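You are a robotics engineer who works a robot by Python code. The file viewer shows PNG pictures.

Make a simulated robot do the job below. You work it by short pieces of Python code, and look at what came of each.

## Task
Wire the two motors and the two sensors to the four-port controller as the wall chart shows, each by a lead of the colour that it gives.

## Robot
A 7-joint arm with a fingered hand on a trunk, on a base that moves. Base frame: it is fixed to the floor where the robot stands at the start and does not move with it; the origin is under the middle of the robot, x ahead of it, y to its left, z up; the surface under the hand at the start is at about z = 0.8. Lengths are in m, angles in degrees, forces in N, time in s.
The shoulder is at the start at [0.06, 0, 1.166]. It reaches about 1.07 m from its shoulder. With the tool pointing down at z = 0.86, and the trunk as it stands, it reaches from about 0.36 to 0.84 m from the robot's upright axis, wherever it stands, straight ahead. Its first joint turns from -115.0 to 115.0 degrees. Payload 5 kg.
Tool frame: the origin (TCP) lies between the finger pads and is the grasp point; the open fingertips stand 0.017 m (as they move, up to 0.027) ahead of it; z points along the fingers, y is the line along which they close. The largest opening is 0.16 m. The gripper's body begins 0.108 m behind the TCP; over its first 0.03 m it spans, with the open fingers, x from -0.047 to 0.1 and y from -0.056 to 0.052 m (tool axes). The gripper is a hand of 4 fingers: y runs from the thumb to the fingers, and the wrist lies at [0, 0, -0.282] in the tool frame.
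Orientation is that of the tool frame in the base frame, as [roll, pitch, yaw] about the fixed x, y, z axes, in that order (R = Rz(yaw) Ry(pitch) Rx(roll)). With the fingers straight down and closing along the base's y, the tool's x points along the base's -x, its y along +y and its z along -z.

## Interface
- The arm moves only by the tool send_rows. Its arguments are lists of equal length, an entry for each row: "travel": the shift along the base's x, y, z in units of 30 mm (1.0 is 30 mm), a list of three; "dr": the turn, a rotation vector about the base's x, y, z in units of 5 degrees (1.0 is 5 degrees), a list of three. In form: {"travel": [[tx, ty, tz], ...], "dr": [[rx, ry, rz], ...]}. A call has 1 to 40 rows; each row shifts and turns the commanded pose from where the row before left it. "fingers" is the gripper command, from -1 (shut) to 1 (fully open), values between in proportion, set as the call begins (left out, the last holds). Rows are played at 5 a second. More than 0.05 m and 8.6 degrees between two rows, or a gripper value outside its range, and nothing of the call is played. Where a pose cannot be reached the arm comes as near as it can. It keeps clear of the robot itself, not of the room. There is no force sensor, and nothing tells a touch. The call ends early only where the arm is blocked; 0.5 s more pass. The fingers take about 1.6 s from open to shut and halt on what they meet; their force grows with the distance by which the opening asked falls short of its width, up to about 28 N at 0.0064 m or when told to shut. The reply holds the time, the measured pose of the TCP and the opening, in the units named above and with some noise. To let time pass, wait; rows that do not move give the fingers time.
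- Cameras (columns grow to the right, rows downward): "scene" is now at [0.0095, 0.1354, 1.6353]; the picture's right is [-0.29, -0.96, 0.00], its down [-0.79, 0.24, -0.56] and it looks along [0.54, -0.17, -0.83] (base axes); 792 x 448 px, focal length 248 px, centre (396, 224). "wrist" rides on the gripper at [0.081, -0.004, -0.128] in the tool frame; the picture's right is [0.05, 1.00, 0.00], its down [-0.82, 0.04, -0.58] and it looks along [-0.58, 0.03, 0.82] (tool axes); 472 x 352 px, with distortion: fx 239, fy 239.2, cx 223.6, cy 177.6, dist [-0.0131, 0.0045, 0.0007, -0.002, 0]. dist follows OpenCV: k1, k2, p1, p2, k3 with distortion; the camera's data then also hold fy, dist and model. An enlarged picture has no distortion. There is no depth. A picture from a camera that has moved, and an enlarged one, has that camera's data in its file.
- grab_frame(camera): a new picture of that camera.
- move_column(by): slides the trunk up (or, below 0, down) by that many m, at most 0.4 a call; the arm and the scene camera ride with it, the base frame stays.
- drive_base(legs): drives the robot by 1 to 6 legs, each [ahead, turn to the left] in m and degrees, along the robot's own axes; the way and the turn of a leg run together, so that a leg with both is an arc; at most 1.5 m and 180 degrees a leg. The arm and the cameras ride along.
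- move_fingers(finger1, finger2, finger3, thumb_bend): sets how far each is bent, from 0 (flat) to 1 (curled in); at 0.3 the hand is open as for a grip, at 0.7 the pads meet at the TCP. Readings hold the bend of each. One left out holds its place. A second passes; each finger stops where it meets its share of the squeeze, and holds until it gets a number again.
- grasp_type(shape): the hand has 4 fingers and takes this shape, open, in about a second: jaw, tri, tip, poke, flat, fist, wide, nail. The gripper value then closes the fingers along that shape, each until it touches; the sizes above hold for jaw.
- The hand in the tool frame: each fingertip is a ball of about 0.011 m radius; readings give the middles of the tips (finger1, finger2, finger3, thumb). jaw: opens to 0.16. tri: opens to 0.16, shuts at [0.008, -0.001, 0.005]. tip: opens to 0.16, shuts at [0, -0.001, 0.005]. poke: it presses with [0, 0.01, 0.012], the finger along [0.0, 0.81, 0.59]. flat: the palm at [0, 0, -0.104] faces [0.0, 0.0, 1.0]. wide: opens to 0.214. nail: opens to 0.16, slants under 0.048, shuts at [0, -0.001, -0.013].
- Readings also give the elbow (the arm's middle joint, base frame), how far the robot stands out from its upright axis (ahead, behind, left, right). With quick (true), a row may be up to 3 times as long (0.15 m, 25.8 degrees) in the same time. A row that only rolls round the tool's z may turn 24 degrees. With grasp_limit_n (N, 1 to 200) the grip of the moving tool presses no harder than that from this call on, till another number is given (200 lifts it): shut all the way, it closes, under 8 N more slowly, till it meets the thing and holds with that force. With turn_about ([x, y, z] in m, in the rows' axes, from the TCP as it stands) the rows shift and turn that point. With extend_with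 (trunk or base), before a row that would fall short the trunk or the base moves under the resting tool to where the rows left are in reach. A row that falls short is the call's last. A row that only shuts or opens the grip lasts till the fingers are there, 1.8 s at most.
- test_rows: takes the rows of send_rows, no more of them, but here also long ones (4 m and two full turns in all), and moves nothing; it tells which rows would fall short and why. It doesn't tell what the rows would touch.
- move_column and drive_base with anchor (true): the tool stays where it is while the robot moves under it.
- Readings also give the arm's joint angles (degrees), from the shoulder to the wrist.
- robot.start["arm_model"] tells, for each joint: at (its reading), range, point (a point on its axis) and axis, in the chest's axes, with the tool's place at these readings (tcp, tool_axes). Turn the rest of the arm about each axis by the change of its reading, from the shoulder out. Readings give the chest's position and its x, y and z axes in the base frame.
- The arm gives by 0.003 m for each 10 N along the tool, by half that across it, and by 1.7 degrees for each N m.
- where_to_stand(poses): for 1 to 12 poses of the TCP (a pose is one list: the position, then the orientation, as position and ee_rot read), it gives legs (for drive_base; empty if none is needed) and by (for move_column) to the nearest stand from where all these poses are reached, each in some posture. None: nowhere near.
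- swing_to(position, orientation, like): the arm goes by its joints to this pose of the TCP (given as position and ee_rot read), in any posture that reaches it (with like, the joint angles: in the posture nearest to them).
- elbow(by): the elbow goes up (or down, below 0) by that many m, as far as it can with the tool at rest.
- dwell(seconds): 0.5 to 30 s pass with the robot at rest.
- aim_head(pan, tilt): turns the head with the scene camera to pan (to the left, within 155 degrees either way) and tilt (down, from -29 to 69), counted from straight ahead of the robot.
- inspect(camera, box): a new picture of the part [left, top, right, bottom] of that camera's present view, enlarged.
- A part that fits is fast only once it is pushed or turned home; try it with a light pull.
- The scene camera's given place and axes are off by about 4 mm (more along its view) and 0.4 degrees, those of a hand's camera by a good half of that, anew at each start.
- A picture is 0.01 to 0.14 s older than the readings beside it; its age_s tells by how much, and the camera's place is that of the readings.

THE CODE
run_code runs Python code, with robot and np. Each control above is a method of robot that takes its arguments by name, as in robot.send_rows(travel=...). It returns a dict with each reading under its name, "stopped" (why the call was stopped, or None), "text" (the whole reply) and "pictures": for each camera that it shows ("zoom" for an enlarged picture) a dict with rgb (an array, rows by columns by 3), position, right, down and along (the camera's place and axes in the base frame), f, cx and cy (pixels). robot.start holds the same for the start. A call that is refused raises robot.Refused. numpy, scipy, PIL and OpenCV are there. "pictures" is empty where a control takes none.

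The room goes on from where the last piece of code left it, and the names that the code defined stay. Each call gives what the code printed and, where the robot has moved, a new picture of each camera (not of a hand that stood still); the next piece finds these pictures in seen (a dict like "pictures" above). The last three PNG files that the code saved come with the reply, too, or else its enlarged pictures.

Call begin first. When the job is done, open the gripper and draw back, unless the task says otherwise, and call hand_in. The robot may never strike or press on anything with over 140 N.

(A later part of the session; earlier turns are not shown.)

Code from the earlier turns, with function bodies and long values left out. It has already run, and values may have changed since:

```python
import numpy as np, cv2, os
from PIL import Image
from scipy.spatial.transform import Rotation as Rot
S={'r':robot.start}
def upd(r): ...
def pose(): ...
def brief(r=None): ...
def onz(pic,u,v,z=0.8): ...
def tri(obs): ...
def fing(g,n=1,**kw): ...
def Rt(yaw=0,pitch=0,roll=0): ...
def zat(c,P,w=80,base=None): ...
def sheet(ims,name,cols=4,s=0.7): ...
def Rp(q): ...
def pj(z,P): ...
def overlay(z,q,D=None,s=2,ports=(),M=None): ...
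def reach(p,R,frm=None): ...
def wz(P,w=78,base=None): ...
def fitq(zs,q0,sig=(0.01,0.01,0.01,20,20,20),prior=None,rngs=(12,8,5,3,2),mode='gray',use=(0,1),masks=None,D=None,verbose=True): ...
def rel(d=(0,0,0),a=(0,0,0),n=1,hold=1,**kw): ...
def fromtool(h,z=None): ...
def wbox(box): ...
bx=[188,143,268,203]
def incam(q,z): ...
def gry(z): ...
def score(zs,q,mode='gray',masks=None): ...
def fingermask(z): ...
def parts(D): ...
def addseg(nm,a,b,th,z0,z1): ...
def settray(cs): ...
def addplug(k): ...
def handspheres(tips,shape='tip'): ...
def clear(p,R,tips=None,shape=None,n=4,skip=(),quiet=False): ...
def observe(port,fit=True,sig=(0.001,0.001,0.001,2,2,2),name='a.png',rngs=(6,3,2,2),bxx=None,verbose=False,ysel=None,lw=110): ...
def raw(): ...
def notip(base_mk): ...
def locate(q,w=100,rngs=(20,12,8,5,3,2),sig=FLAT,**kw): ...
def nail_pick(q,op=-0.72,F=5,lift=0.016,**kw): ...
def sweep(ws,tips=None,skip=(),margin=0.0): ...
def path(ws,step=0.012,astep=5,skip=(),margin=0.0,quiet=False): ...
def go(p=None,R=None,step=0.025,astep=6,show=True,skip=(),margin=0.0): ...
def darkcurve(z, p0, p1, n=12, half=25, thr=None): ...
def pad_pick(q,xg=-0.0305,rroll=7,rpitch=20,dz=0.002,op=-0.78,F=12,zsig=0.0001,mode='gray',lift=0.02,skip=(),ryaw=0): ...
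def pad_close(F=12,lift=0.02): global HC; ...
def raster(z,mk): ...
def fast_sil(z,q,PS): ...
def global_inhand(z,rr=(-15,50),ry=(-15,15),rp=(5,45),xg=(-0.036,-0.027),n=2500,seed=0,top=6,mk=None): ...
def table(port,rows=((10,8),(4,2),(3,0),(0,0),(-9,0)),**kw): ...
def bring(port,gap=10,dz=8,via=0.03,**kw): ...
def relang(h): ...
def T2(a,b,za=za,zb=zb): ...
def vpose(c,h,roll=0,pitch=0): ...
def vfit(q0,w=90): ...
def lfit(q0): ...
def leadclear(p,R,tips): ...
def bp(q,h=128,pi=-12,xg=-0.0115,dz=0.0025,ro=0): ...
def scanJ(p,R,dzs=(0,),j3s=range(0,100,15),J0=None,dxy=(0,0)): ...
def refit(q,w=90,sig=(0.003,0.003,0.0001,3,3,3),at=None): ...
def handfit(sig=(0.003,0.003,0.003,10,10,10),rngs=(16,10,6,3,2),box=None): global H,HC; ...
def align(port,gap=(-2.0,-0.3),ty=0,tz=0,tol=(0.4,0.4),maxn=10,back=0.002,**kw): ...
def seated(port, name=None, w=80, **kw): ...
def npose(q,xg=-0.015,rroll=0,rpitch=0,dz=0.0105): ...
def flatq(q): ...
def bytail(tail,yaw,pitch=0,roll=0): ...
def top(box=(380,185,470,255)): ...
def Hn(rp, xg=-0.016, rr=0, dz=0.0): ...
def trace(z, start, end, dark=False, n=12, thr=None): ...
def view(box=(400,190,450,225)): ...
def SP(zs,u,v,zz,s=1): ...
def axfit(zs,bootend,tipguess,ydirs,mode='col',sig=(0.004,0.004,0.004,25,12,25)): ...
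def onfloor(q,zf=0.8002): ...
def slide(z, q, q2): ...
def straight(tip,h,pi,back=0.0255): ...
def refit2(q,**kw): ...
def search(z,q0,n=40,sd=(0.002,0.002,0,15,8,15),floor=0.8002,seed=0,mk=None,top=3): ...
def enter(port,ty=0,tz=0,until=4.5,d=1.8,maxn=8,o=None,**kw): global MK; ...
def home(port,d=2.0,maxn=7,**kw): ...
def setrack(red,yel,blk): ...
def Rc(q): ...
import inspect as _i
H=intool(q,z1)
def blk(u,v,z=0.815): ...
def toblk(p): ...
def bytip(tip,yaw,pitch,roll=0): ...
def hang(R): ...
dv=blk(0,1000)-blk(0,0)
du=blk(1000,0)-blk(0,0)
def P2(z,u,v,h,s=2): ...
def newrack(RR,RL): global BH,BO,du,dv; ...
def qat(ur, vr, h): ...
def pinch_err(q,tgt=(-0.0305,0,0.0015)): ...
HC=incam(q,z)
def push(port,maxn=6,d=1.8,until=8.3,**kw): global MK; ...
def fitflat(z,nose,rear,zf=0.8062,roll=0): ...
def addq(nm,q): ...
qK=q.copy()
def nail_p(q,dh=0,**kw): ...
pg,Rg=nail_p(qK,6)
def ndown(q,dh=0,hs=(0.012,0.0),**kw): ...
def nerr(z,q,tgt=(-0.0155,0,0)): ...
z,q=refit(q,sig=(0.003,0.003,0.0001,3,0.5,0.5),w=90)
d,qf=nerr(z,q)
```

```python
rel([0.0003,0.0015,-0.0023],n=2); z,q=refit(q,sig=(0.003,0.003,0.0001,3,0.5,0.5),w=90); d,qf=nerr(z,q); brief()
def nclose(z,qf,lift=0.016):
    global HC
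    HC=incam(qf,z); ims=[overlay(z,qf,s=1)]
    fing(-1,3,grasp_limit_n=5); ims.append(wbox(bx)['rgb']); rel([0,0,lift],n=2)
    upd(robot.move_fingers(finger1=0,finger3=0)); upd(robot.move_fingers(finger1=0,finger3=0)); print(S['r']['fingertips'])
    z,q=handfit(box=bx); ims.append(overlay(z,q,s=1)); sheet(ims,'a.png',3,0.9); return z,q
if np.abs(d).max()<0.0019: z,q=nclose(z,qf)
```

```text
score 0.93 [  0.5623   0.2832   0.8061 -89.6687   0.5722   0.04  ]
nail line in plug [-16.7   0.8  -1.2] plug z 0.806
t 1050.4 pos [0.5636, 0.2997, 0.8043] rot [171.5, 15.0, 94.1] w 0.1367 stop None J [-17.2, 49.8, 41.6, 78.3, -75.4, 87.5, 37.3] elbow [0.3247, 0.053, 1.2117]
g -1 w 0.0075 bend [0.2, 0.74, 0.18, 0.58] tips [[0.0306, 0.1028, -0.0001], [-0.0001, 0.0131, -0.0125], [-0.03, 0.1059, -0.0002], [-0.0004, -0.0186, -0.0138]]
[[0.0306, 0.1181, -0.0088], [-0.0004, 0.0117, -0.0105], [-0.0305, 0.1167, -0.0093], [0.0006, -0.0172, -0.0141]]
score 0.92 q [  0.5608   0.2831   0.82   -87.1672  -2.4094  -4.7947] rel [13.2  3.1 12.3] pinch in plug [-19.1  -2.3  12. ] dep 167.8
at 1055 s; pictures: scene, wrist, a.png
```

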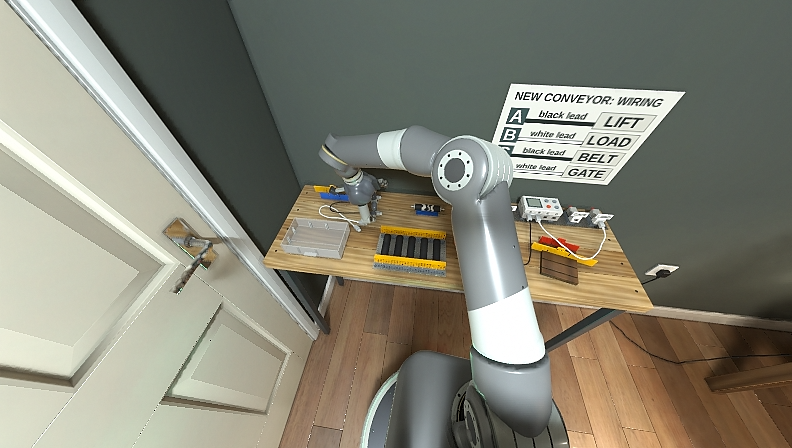

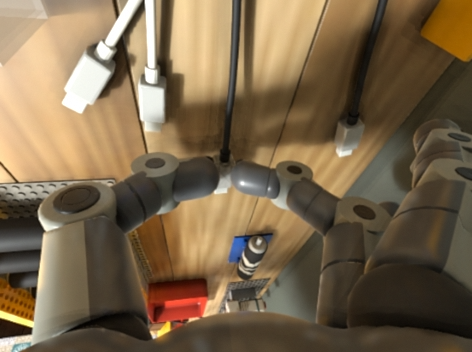

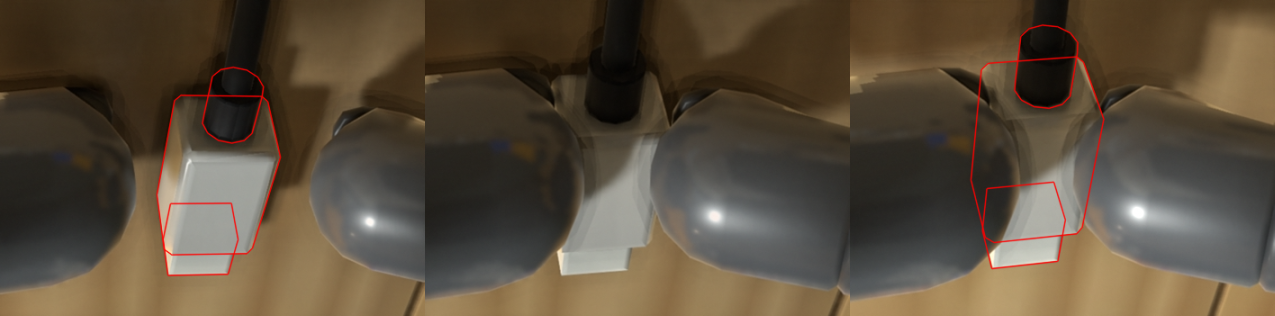

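```python
fing(-1,3,grasp_limit_n=10); upd(robot.move_fingers(finger1=0,finger3=0)); upd(robot.move_fingers(finger1=0,finger3=0)); print(S['r']['fingertips'])
z,q=handfit(box=bx); Image.fromarray(overlay(z,q,s=2)).save('a.png'); table('BELT')
```

```text
g -1 w 0.0039 bend [0.19, 0.73, 0.19, 0.59] tips [[0.0296, 0.1058, -0.0011], [0.0008, 0.0131, -0.0104], [-0.0294, 0.1046, -0.0007], [-0.0004, -0.0167, -0.0128]]
[[0.0298, 0.1251, -0.0159], [0.0008, 0.0131, -0.0104], [-0.0294, 0.1218, -0.0128], [-0.0004, -0.0167, -0.0128]]
score 0.91 q [  0.5613   0.283    0.8195 -86.8227  -2.4424  -3.3277] rel [11.7  2.7 12.2] pinch in plug [-19.3  -1.2  12. ] dep 168.3
10 8 [(9.3, 'tray2', 'thumbdrum1'), (11.8, 'tray3', 'thumbdrum1'), (16.7, 'bootLIFT', 'thumb1'), (17.0, 'plugLIFT', 'thumb1')]
4 2 [(3.2, 'tray2', 'thumbdrum1'), (7.1, 'tray3', 'thumbdrum1'), (10.2, 'plugLIFT', 'thumb1'), (12.1, 'bootLIFT', 'thumb1')]
3 0 [(1.8, 'tray2', 'thumbdrum1'), (6.3, 'tray3', 'thumbdrum1'), (8.5, 'plugLIFT', 'thumb1'), (10.7, 'bootLIFT', 'thumb1')]
0 0 [(4.2, 'tray2', 'thumbdrum1'), (7.3, 'plugLIFT', 'thumb1'), (8.3, 'tray3', 'thumbdrum1'), (10.7, 'bootLIFT', 'thumb1')]
-9 0 [(6.0, 'BELT', 'thumb0'), (6.1, 'plugLIFT', 'thumb1'), (6.8, 'LIFT', 'thumbdrum1'), (7.5, 'LIFTlab', 'thumb1')]
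at 1058 s; pictures: scene, wrist, a.png
```

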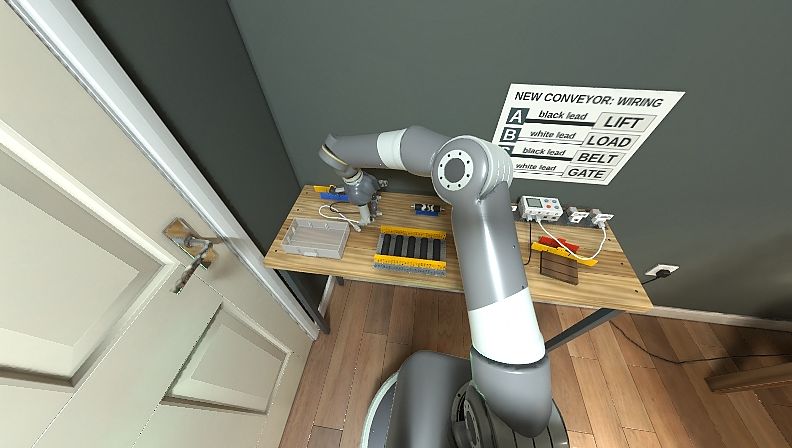

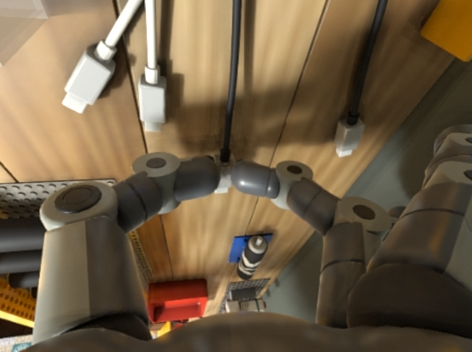

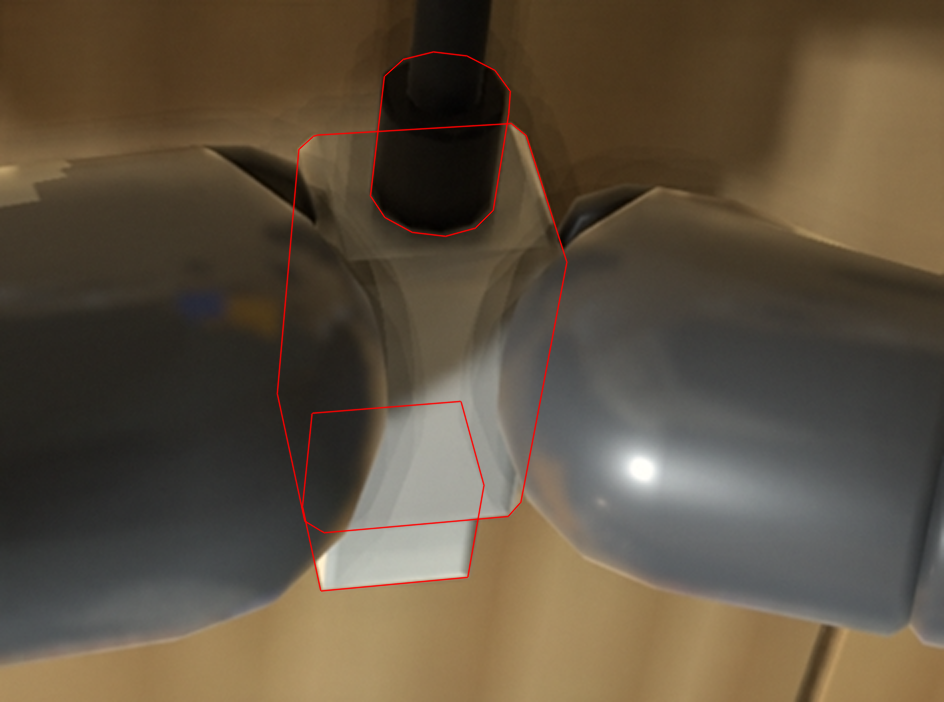

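```python
p0,R0=pose(); ims=[]
path([(p0+[-0.006,-0.005,0.08],R0)],step=0.008); rel(); ims.append(top((295,150,415,240)))
path([(p0+[-0.008,-0.012,0.18],R0)],step=0.008); rel(); ims.append(top((295,150,415,240)))
sheet(ims,'a.png',1,1.0); brief()
```

```text
t 1060.6 pos [0.5582, 0.2933, 0.9014] rot [171.5, 14.9, 94.1] w 0.1299 stop None J [-17.6, 42.0, 41.1, 75.0, -72.4, 96.4, 27.7] elbow [0.2913, 0.0425, 1.2561]
t 1064.2 pos [0.5544, 0.2873, 0.999] rot [171.4, 14.9, 94.1] w 0.1299 stop None J [-19.4, 37.0, 39.5, 66.7, -73.8, 109.2, 15.2] elbow [0.2655, 0.0438, 1.2761]
t 1064.6 pos [0.5542, 0.2873, 0.9988] rot [171.5, 15.0, 94.1] w 0.1299 stop None J [-19.4, 37.0, 39.5, 66.7, -73.8, 109.2, 15.2] elbow [0.2659, 0.0429, 1.271]
at 1065 s; pictures: scene, wrist, a.png
```

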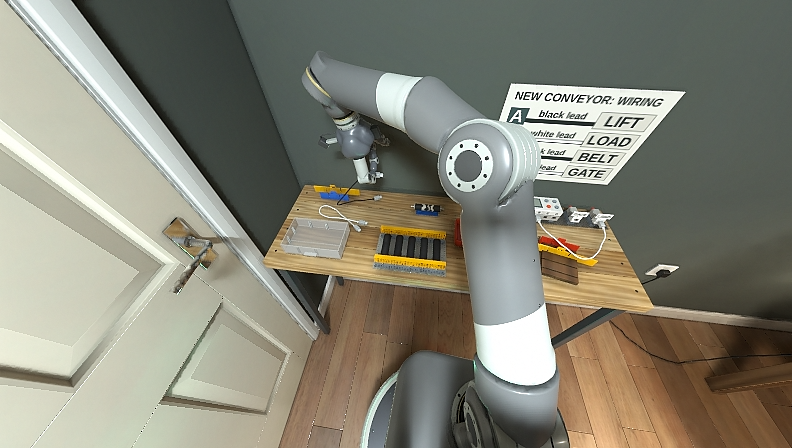

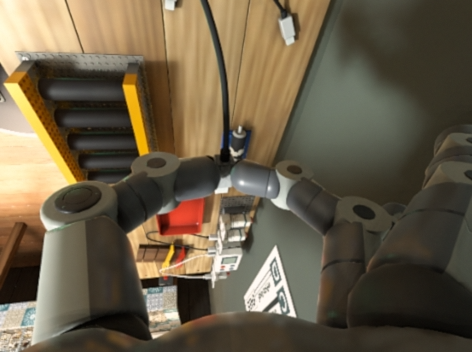

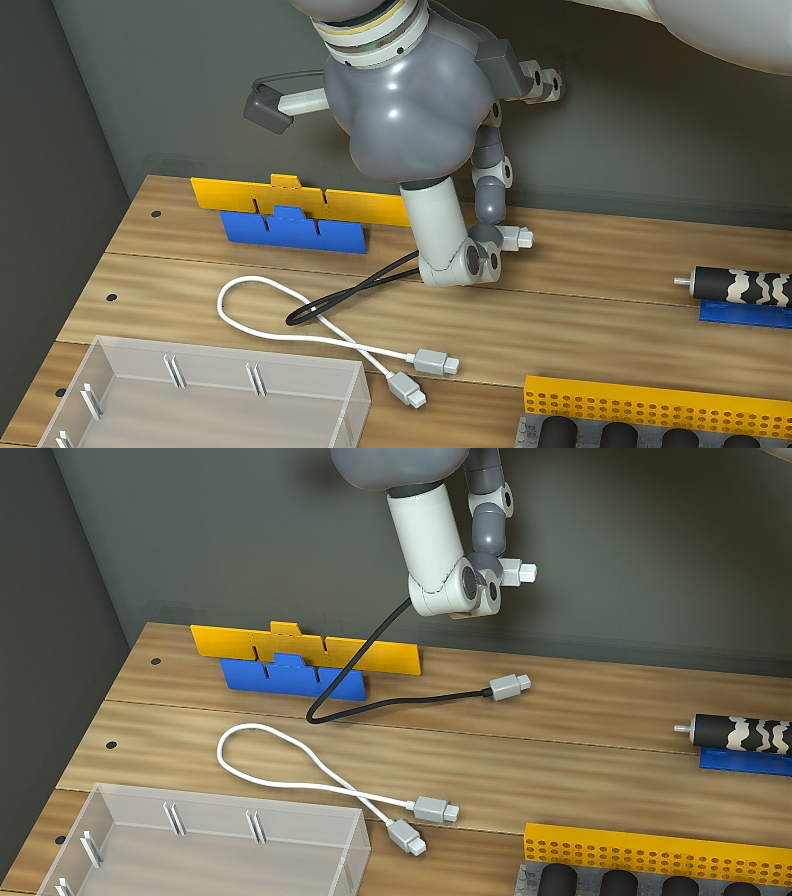

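```python
ims=[]
upd(robot.move_column(by=0.10)); brief(); p0,R0=pose()
path([(np.array([0.575,0.30,p0[2]+0.02]),Rt(-25,10,8))],step=0.008,astep=4); rel()
def szoom(P,w=120): return zat('scene',np.array(P),w)
ims.append(szoom([0.6,0.33,0.93],190)['rgb'])
upd(robot.move_column(by=0.06)); upd(robot.move_column(by=0.10)); brief(); upd(robot.dwell(seconds=1.0))
ims.append(szoom([0.58,0.31,1.03],230)['rgb'])
sheet(ims,'a.png',1,1.0); z,q=handfit(box=bx)
```

```text
t 1066.4 pos [0.5544, 0.2875, 1.0991] rot [171.5, 15.0, 94.1] w 0.1299 stop None J [-18.7, 37.4, 40.9, 66.8, -74.9, 109.7, 15.4] elbow [0.2681, 0.0412, 1.3728]
t 1070.2 pos [0.5753, 0.3006, 1.1185] rot [172.4, 10.0, 155.2] w 0.1299 stop None J [-2.2, 34.9, 56.0, 73.7, -63.7, 90.8, -37.1] elbow [0.2721, -0.0252, 1.3908]
t 1073.7 pos [0.5753, 0.3, 1.2783] rot [172.3, 10.0, 155.1] w 0.1299 stop None J [-1.8, 35.3, 56.9, 73.8, -64.5, 91.0, -36.7] elbow [0.2721, -0.0252, 1.5492]
score 0.92 q [  0.5885   0.2918   1.2772 -25.3145   1.7995  -2.7512] rel [10.3  2.  11.6] pinch in plug [-18.7  -2.7  12.4] dep 168.0
at 1075 s; pictures: scene, wrist, a.png
```

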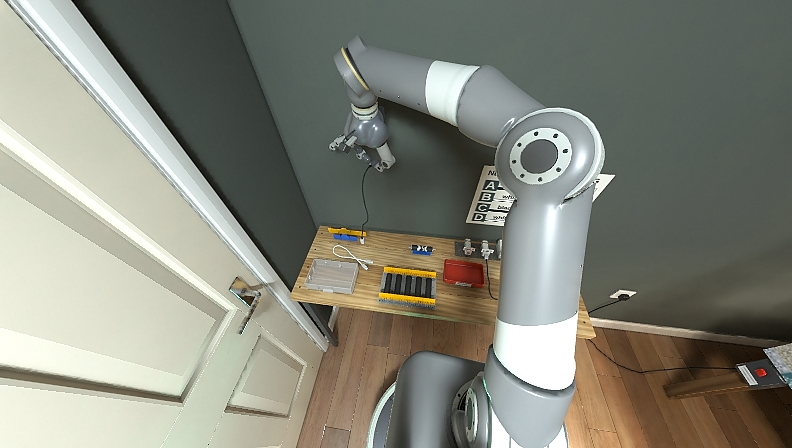

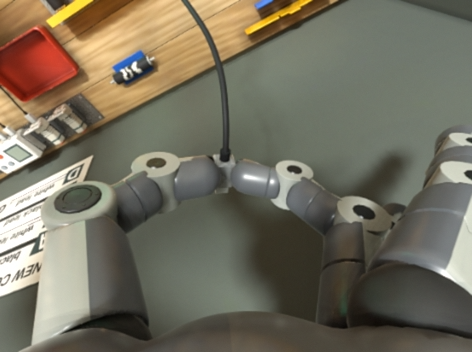

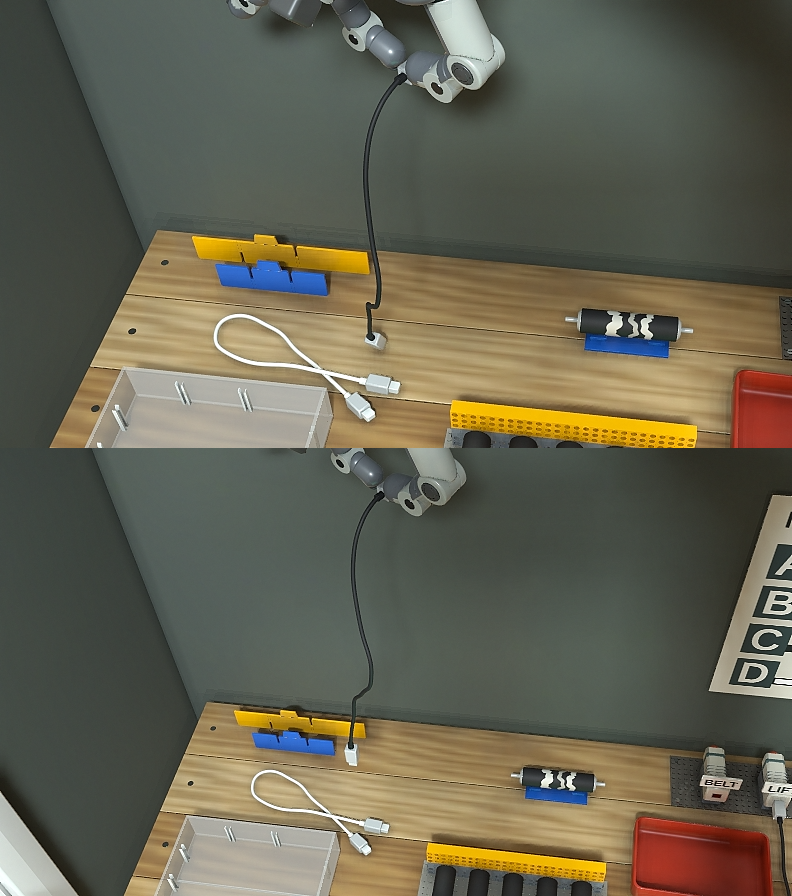

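```python
def smooth(p,R=None,n=40):
    p0,R0=pose(); R=R0 if R is None else R; sweep([(np.array(p,float),R)])
    s=0.5-0.5*np.cos(np.linspace(0,np.pi,n+1)); ds=np.diff(s); d=np.array(p)-p0; a=Rot.from_matrix(R@R0.T).as_rotvec(degrees=True)
    r=upd(robot.send_rows(travel=[(d*x/0.03).tolist() for x in ds],dr=[(a*x/5).tolist() for x in ds])); brief(r); return r
pt=np.r_[blk(32,55)[:2]+[0.012,0],1.28]; print(reach(pt,Rt(0,10,8)))
smooth([0.52,0.0,1.28],Rt(-12,10,8),n=32); smooth(pt,Rt(0,10,8),n=32)
upd(robot.aim_head(pan=-20,tilt=55)); upd(robot.dwell(seconds=2))
Image.fromarray(szoom([0.45,-0.29,0.92],140)['rgb']).save('a.png')
```

```text
every row is in reach
fingertips at the last pose, as now bent (base frame): [[0.429, -0.172, 1.309], [0.462, -0.283, 1.293], [0.489, -0.176, 1.314], [0.463, -0.311, 1.291]]
t 1082.0 pos [0.5205, 0.0, 1.2806] rot [171.9, 9.8, 168.3] w 0.1299 stop None J [74.7, 16.1, 91.7, 105.6, -35.6, 74.0, -79.6] elbow [0.0972, -0.1545, 1.6161]
t 1088.6 pos [0.4633, -0.2945, 1.2793] rot [172.1, 10.2, 179.4] w 0.1299 stop None J [102.3, 34.4, 93.8, 100.5, -51.4, 87.9, -121.7] elbow [0.0233, -0.2848, 1.5654]
at 1092 s; pictures: scene, wrist, a.png
```

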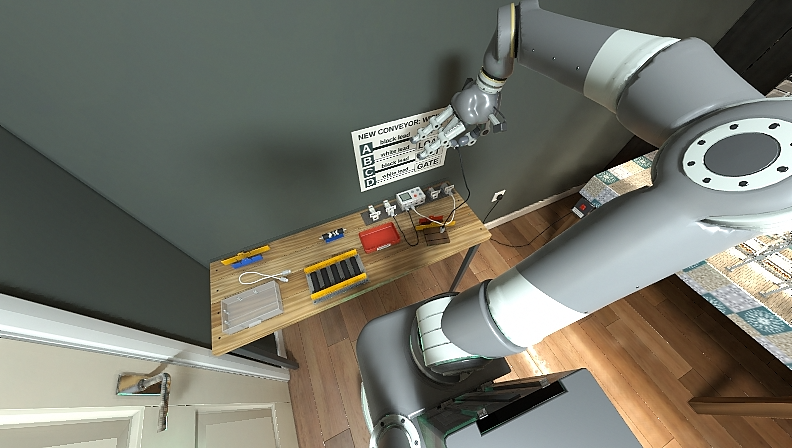

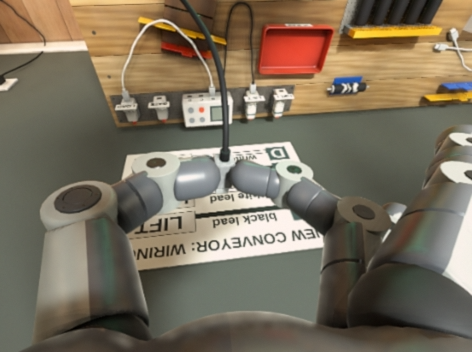

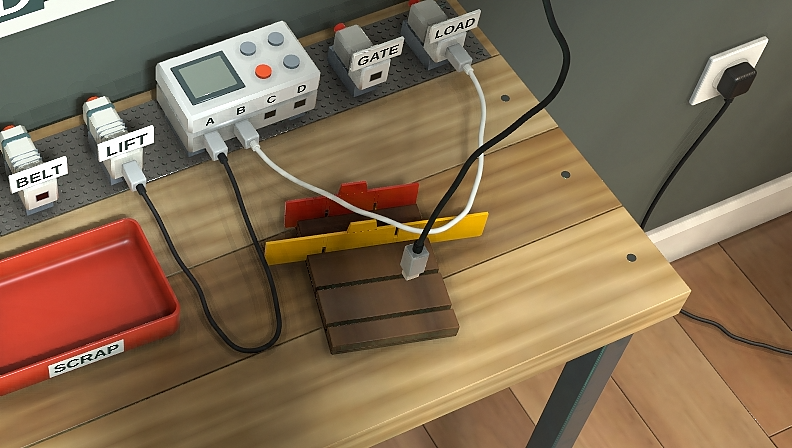

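```python
upd(robot.move_column(by=-0.05)); upd(robot.dwell(seconds=1.5)); brief()
zs=szoom([0.45,-0.295,0.845],50); Image.fromarray(zs['rgb']).save('a.png')
print(zs['position'],zs['f'])
for nm,P in (('RR',blk(0,0,0.813)),('RL',blk(0,98.2,0.813))): print(nm,pj(zs,np.array([P])))
```

```text
t 1094.7 pos [0.4628, -0.2948, 1.229] rot [172.1, 10.2, 179.4] w 0.1299 stop None J [102.3, 34.6, 94.0, 100.5, -51.7, 88.1, -121.6] elbow [0.0221, -0.2815, 1.5174]
[-0.0171  0.0688  1.6658] 3925.3
RR [[608.2208 366.0746]]
RL [[237.6218 421.892 ]]
at 1095 s; pictures: scene, wrist, a.png
```

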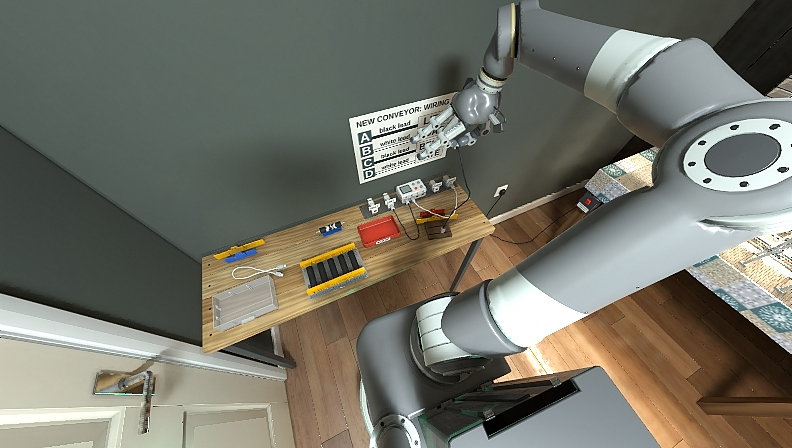

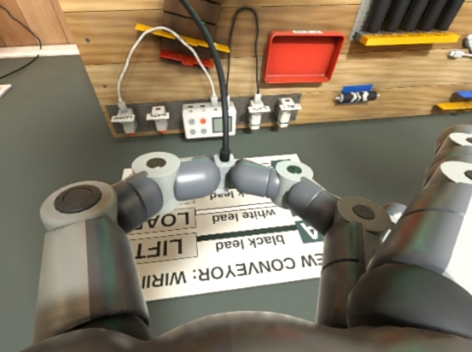

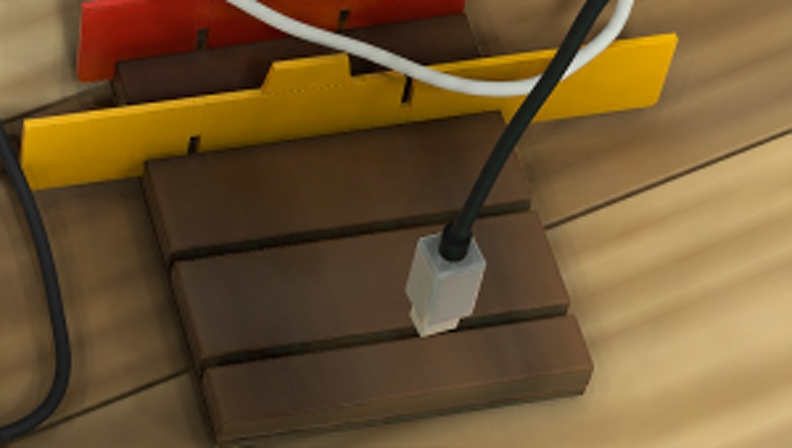

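```python
def scfix(z,P,uv):
    z=dict(z); u=pj(z,np.array(P)); d=(np.array(uv)-u).mean(0); z['cx']+=d[0]; z['cy']+=d[1]; print('offset',d); return z
zs2=scfix(zs,[blk(0,0,0.813),blk(0,98.2,0.813)],[(592,370),(217,428)])
for h in (0.815,0.825,0.835,0.845): print(h,onz(zs2,436,328,h).round(4),toblk(onz(zs2,436,328,h)))
print('hand joint',(fromtool(H)[:3]-Rp(fromtool(H))[:,0]*0.029).round(4) if False else pose()[0])
def hangfit(z,uv,h):
    tip=onz(z,*uv,h); out=[]
    for tw in range(0,180,15):
        a=np.radians(tw); yv=np.array([np.cos(a),np.sin(a),0]); ax=np.array([0.02,0.02,-1.]); ax/=np.linalg.norm(ax); yv-=ax*(yv@ax); yv/=np.linalg.norm(yv)
        q0=np.r_[tip-ax*0.009,Rot.from_matrix(np.c_[ax,yv,np.cross(ax,yv)]).as_euler('ZYX',degrees=True)]
        try:
            qq=fitq(z,q0,(0.002,0.002,0.0005,0.01,0.01,0.01),rngs=(12,8,5,3),mode='col',verbose=False); out.append((round(score([z],qq,'col',None),2),tw,qq))
        except Exception as e: print(e)
    print([(a,b) for a,b,_ in out]); return sorted(out,key=lambda t:-t[0])
res=hangfit(zs2,(434,328),0.83)
sheet([overlay(zs2,r[2],s=2)[400:720,760:1020] for r in res[:4]],'a.png',4,1.2); print([r[1] for r in res[:4]])
```

```text
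offset [-18.4213   5.0167]
0.815 [ 0.4341 -0.3102  0.815 ] [18.3 35.9]
0.825 [ 0.4288 -0.3058  0.825 ] [12.2 39.3]
0.835 [ 0.4235 -0.3013  0.835 ] [ 6.2 42.7]
0.845 [ 0.4182 -0.2969  0.845 ] [ 0.2 46.1]
hand joint [ 0.4628 -0.2948  1.229 ]
[(np.float64(0.31), 0), (np.float64(0.27), 15), (np.float64(0.31), 30), (np.float64(0.32), 45), (np.float64(0.32), 60), (np.float64(0.33), 75), (np.float64(0.42), 90), (np.float64(0.31), 105), (np.float64(0.28), 120), (np.float64(0.3), 135), (np.float64(0.33), 150), (np.float64(0.39), 165)]
[90, 165, 75, 150]
at 1095 s; pictures: a.png
```

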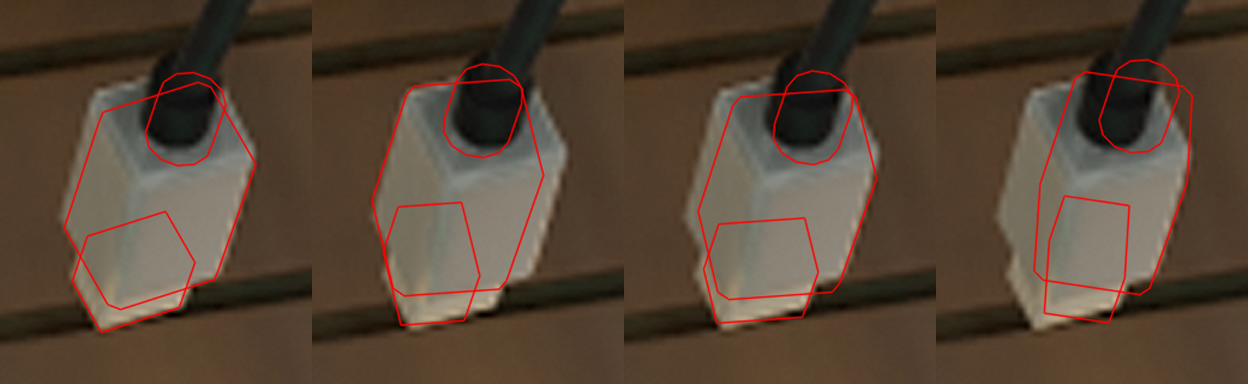

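```python
p0,R0=pose(); smooth(p0+du*0.035+dv*0.005+[0,0,0.005],Rt(0,-14,8),n=16); upd(robot.dwell(seconds=1.5))
zs=szoom([0.47,-0.295,0.83],50); zw=wz(np.array([0.47,-0.30,0.835]),60)
sheet([zs['rgb'],zw['rgb']],'a.png',1,1.3)
```

```text
t 1098.0 pos [0.4984, -0.2962, 1.2345] rot [171.7, -13.8, -179.6] w 0.1299 stop None J [63.6, 38.6, 63.7, 73.1, -72.8, 128.2, -139.8] elbow [0.1721, -0.2773, 1.4854]
at 1100 s; pictures: scene, wrist, a.png
```

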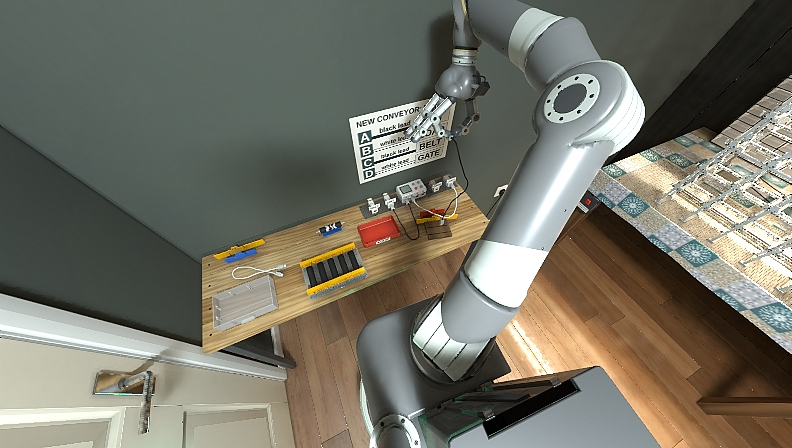

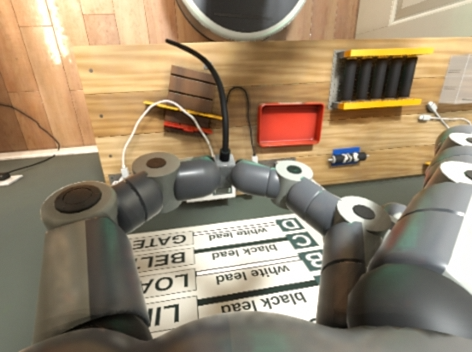

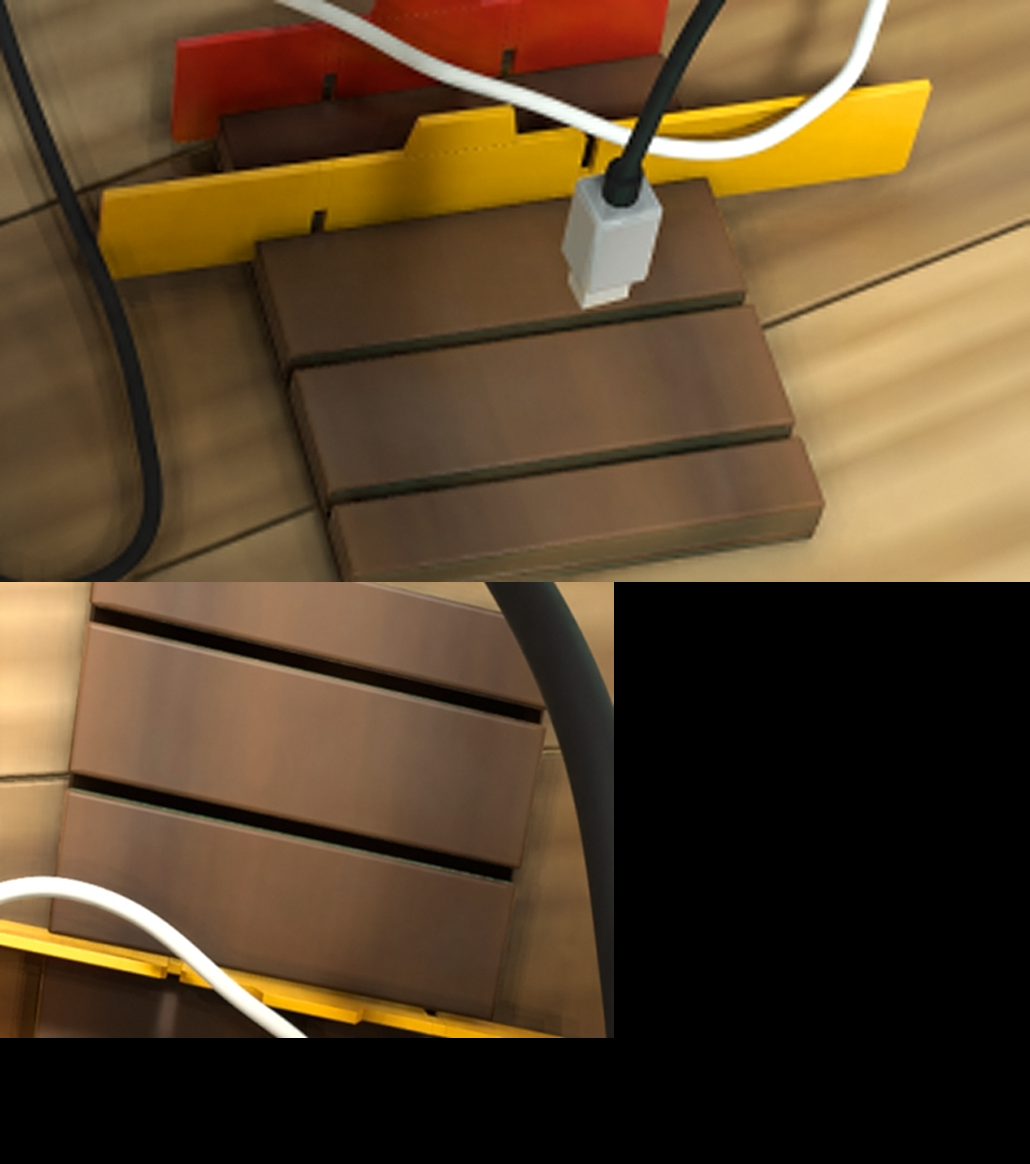

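```python
a=wbox([130,10,270,114]); b=szoom([0.47,-0.295,1.03],200)
sheet([a['rgb'],b['rgb']],'a.png',1,1.3); print(pose(),a['position'])
```

```text
(array([ 0.4986, -0.2945,  1.2346]), array([[-0.9694,  0.0276, -0.2439],
       [-0.0085,  0.9893,  0.1457],
       [ 0.2453,  0.1433, -0.9588]])) [ 0.4484 -0.3203  1.3802]
at 1100 s; pictures: a.png
```

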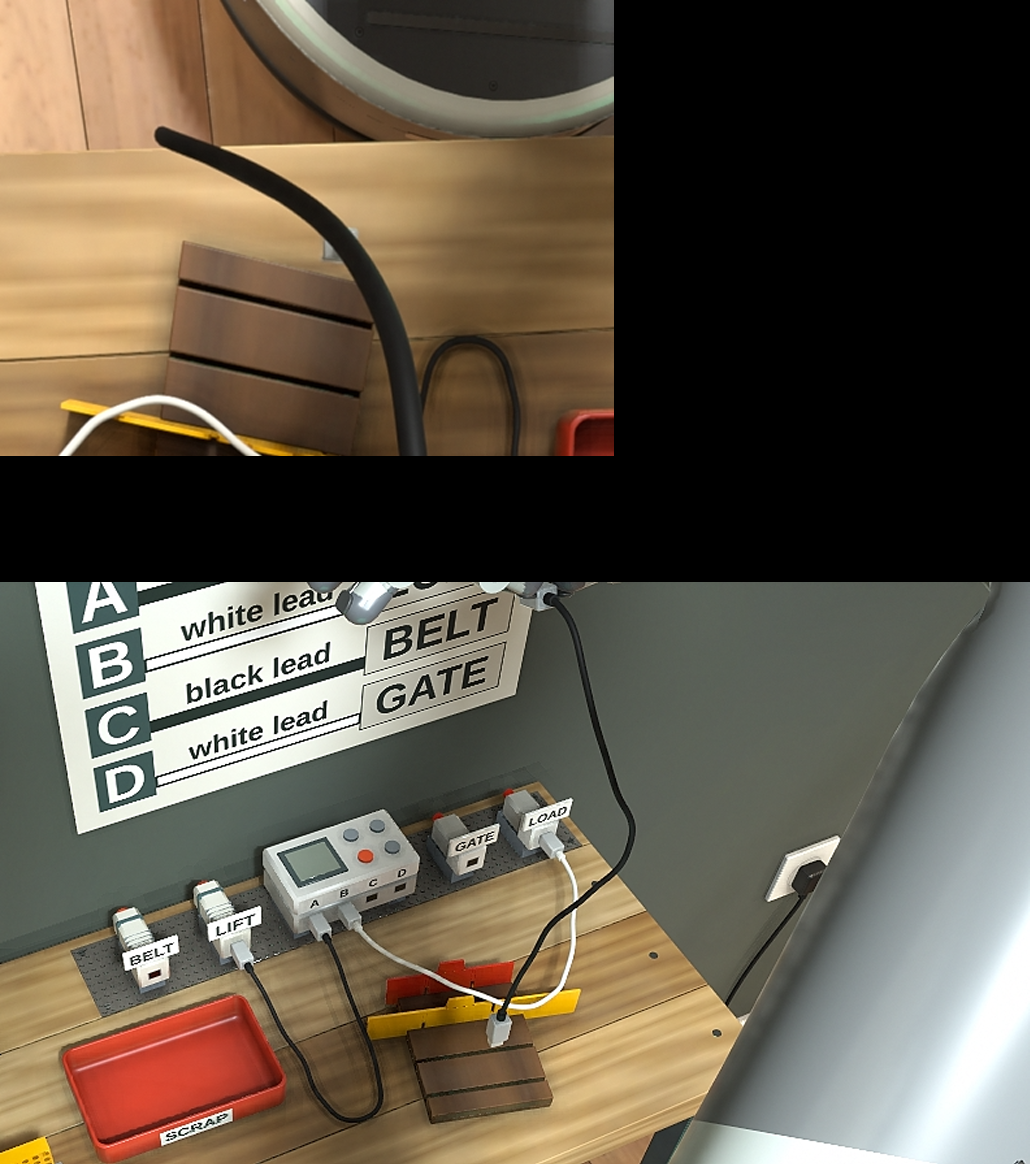

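```python
b2=scfix(b,[blk(0,0,0.813),blk(0,98.2,0.813)],[(552/1.3,(1095-582)/1.3),(428/1.3,(1113-582)/1.3)])
print([toblk(onz(a,u/1.3,v/1.3,0.813)) for u,v in ((184,241),(375,280))])
Ph=tri([(a,340/1.3,246/1.3),(b2,499/1.3,(1029-582)/1.3)]); print(Ph)
```

```text
offset [-6.0602 -1.5832]
[array([1.4, 1.3]), array([-1.5, 96.3])]
(array([ 0.4167, -0.278 ,  0.9265]), [0.0025820620937915197, 0.002582062093791491])
at 1100 s; pictures: none, as the robot has not moved
```

```python
p0,R0=pose(); smooth(p0+du*0.062-dv*0.012,R0,n=16); upd(robot.move_column(by=-0.075)); upd(robot.dwell(seconds=1.5)); brief()
def two(P,ws=60,ww=90):
    a=wz(np.array(P),ww); b=szoom(P,ws); sheet([a['rgb'],b['rgb']],'a.png',1,1.3); return a,b
a,b=two(blk(50,50,0.835))
```

```text
t 1103.0 pos [0.5592, -0.3212, 1.2341] rot [171.5, -14.2, -179.5] w 0.1299 stop None J [48.8, 45.9, 51.8, 53.0, -82.8, 140.3, -153.0] elbow [0.2474, -0.2694, 1.4473]
t 1106.0 pos [0.5583, -0.321, 1.159] rot [171.5, -14.2, -179.5] w 0.1299 stop None J [49.2, 46.5, 53.3, 52.9, -84.2, 140.9, -152.9] elbow [0.2463, -0.27, 1.3688]
at 1106 s; pictures: scene, wrist, a.png
```

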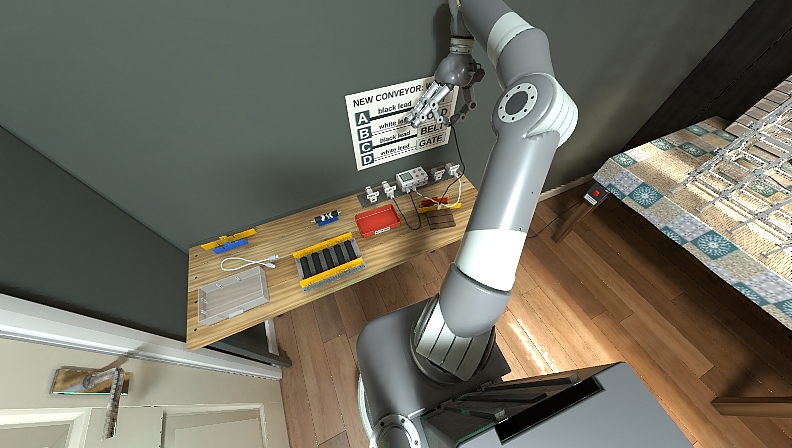

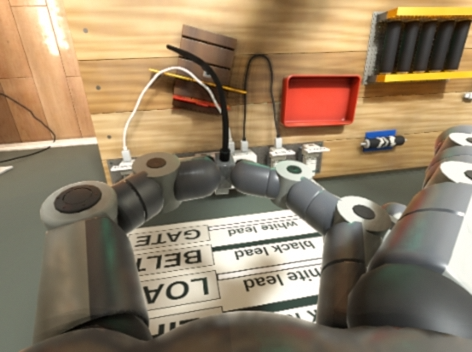

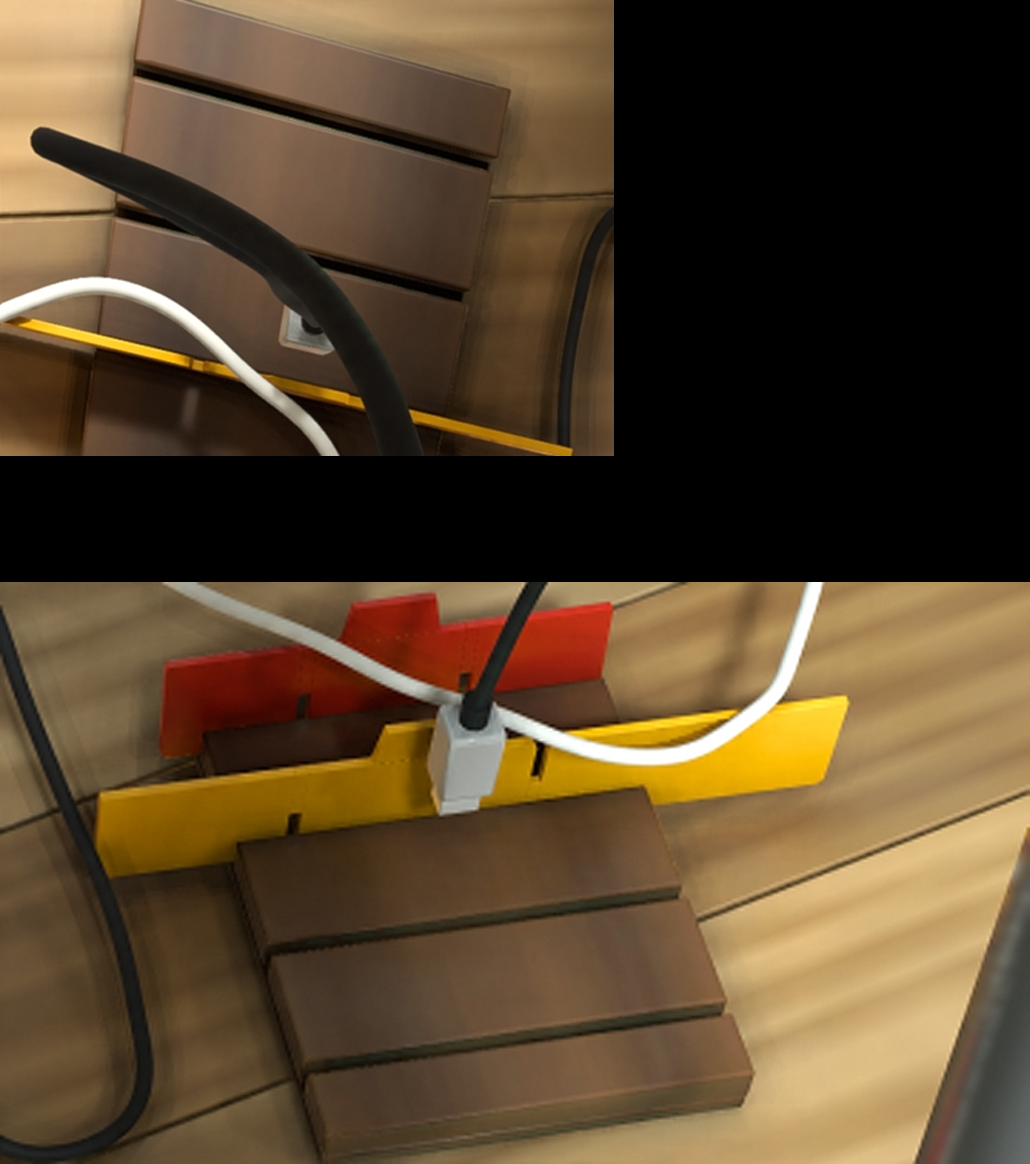

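```python
b2=scfix(b,[blk(0,0,0.813),blk(0,98.2,0.813)],[(751/1.3,(1072-582)/1.3),(324/1.3,(1133-582)/1.3)])
P,_e=tri([(a,308/1.3,326/1.3),(b2,466/1.3,(762-582)/1.3)]); print(P,toblk(P),_e)
```

```text
offset [-17.1627   1.1001]
[ 0.4894 -0.3046  0.8471] [71.6 51.8] [0.0009987164649863252, 0.0009987164649862667]
at 1106 s; pictures: none, as the robot has not moved
```

```python
ims=[]
p0,R0=pose(); smooth(p0-du*0.006+[0,0,-0.022],R0,n=10)
p0,R0=pose(); smooth(p0-du*0.03+[0,0,-0.025],R0,n=10); upd(robot.dwell(seconds=0.5))
a,b=two(blk(50,50,0.825))
```

```text
t 1108.2 pos [0.5519, -0.3178, 1.1363] rot [171.6, -14.3, -179.5] w 0.1299 stop None J [52.5, 46.7, 56.2, 58.6, -80.7, 134.5, -146.5] elbow [0.2356, -0.2798, 1.3673]
t 1110.5 pos [0.5229, -0.3139, 1.1122] rot [171.6, -14.1, -179.6] w 0.1299 stop None J [60.3, 44.5, 61.2, 70.6, -74.6, 124.8, -137.8] elbow [0.1965, -0.2957, 1.3839]
at 1111 s; pictures: scene, wrist, a.png
```

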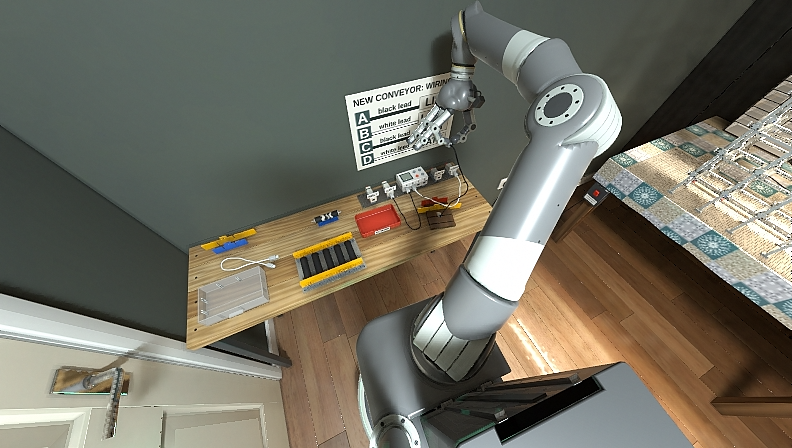

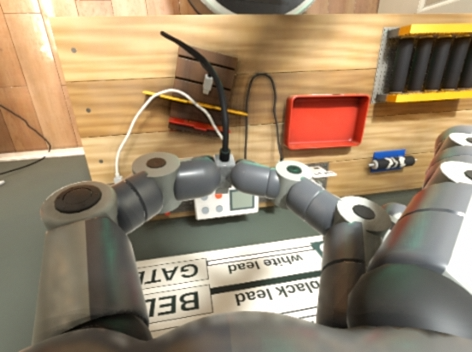

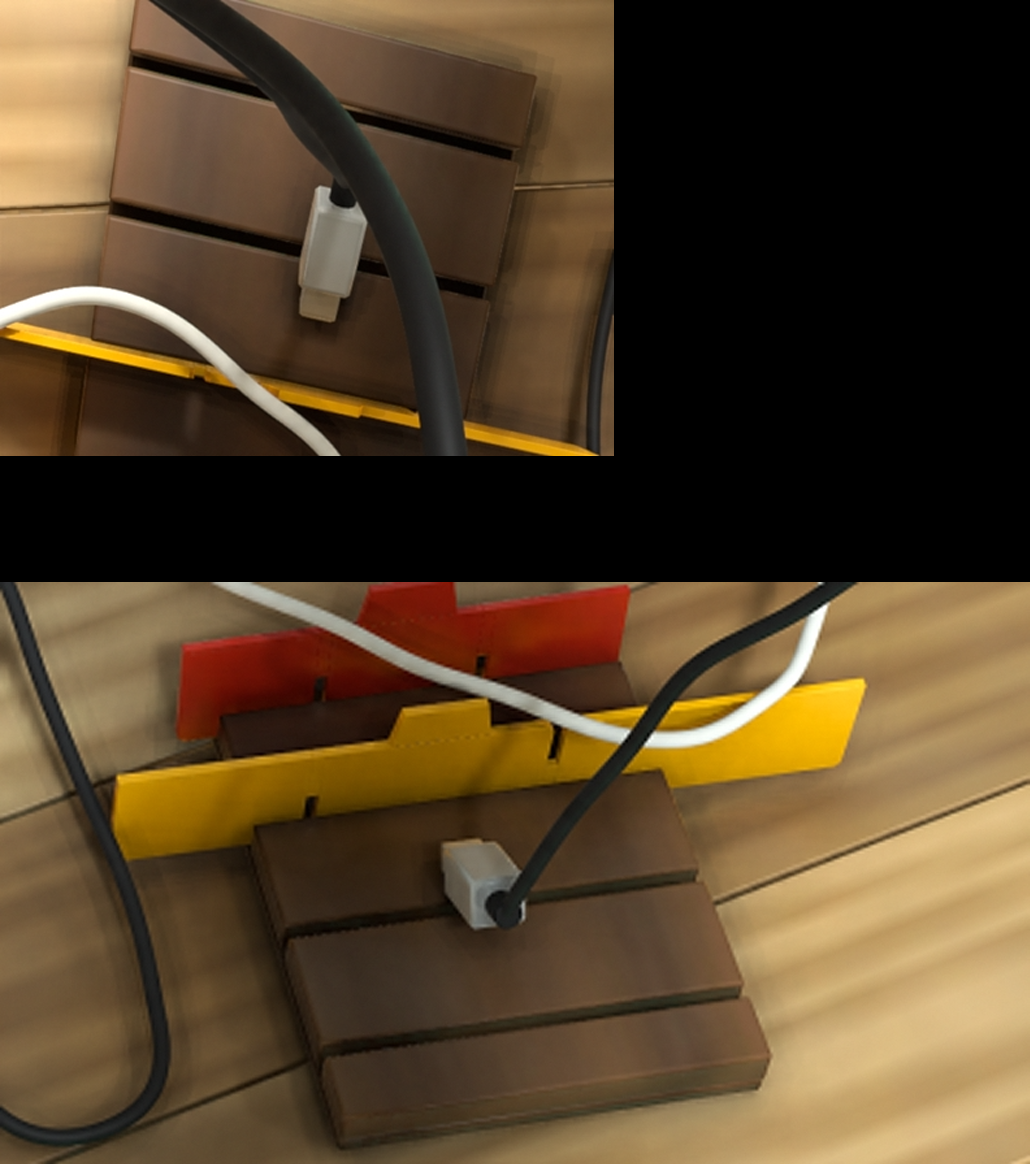

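```python
p0,R0=pose(); smooth([0.49,-0.22,1.07],Rt(0,-5,8),n=20); upd(robot.move_column(by=-0.07)); brief()
smooth([0.49,-0.10,0.99],Rt(0,0,8),n=20); upd(robot.move_column(by=-0.04)); brief()
a=szoom([0.47,-0.2,0.85],150); Image.fromarray(a['rgb']).save('a.png')
```

```text
t 1115.5 pos [0.4891, -0.219, 1.0704] rot [172.1, -5.1, -179.9] w 0.1299 stop None J [76.4, 40.8, 79.9, 98.6, -61.8, 96.6, -109.9] elbow [0.1256, -0.3062, 1.4098]
t 1116.9 pos [0.4891, -0.2204, 1.0001] rot [172.1, -5.1, -179.9] w 0.1299 stop None J [76.5, 40.9, 80.1, 98.6, -62.0, 96.7, -109.8] elbow [0.1285, -0.3067, 1.34]
t 1121.0 pos [0.4899, -0.0992, 0.9898] rot [172.1, -0.2, 179.9] w 0.1299 stop None J [74.0, 38.0, 87.8, 109.5, -56.3, 83.3, -90.3] elbow [0.1329, -0.2828, 1.3539]
t 1122.1 pos [0.4885, -0.1004, 0.9504] rot [172.0, -0.1, 179.9] w 0.1299 stop None J [74.1, 38.4, 88.0, 109.7, -56.7, 83.2, -89.9] elbow [0.1318, -0.287, 1.3151]
at 1122 s; pictures: scene, wrist, a.png
```

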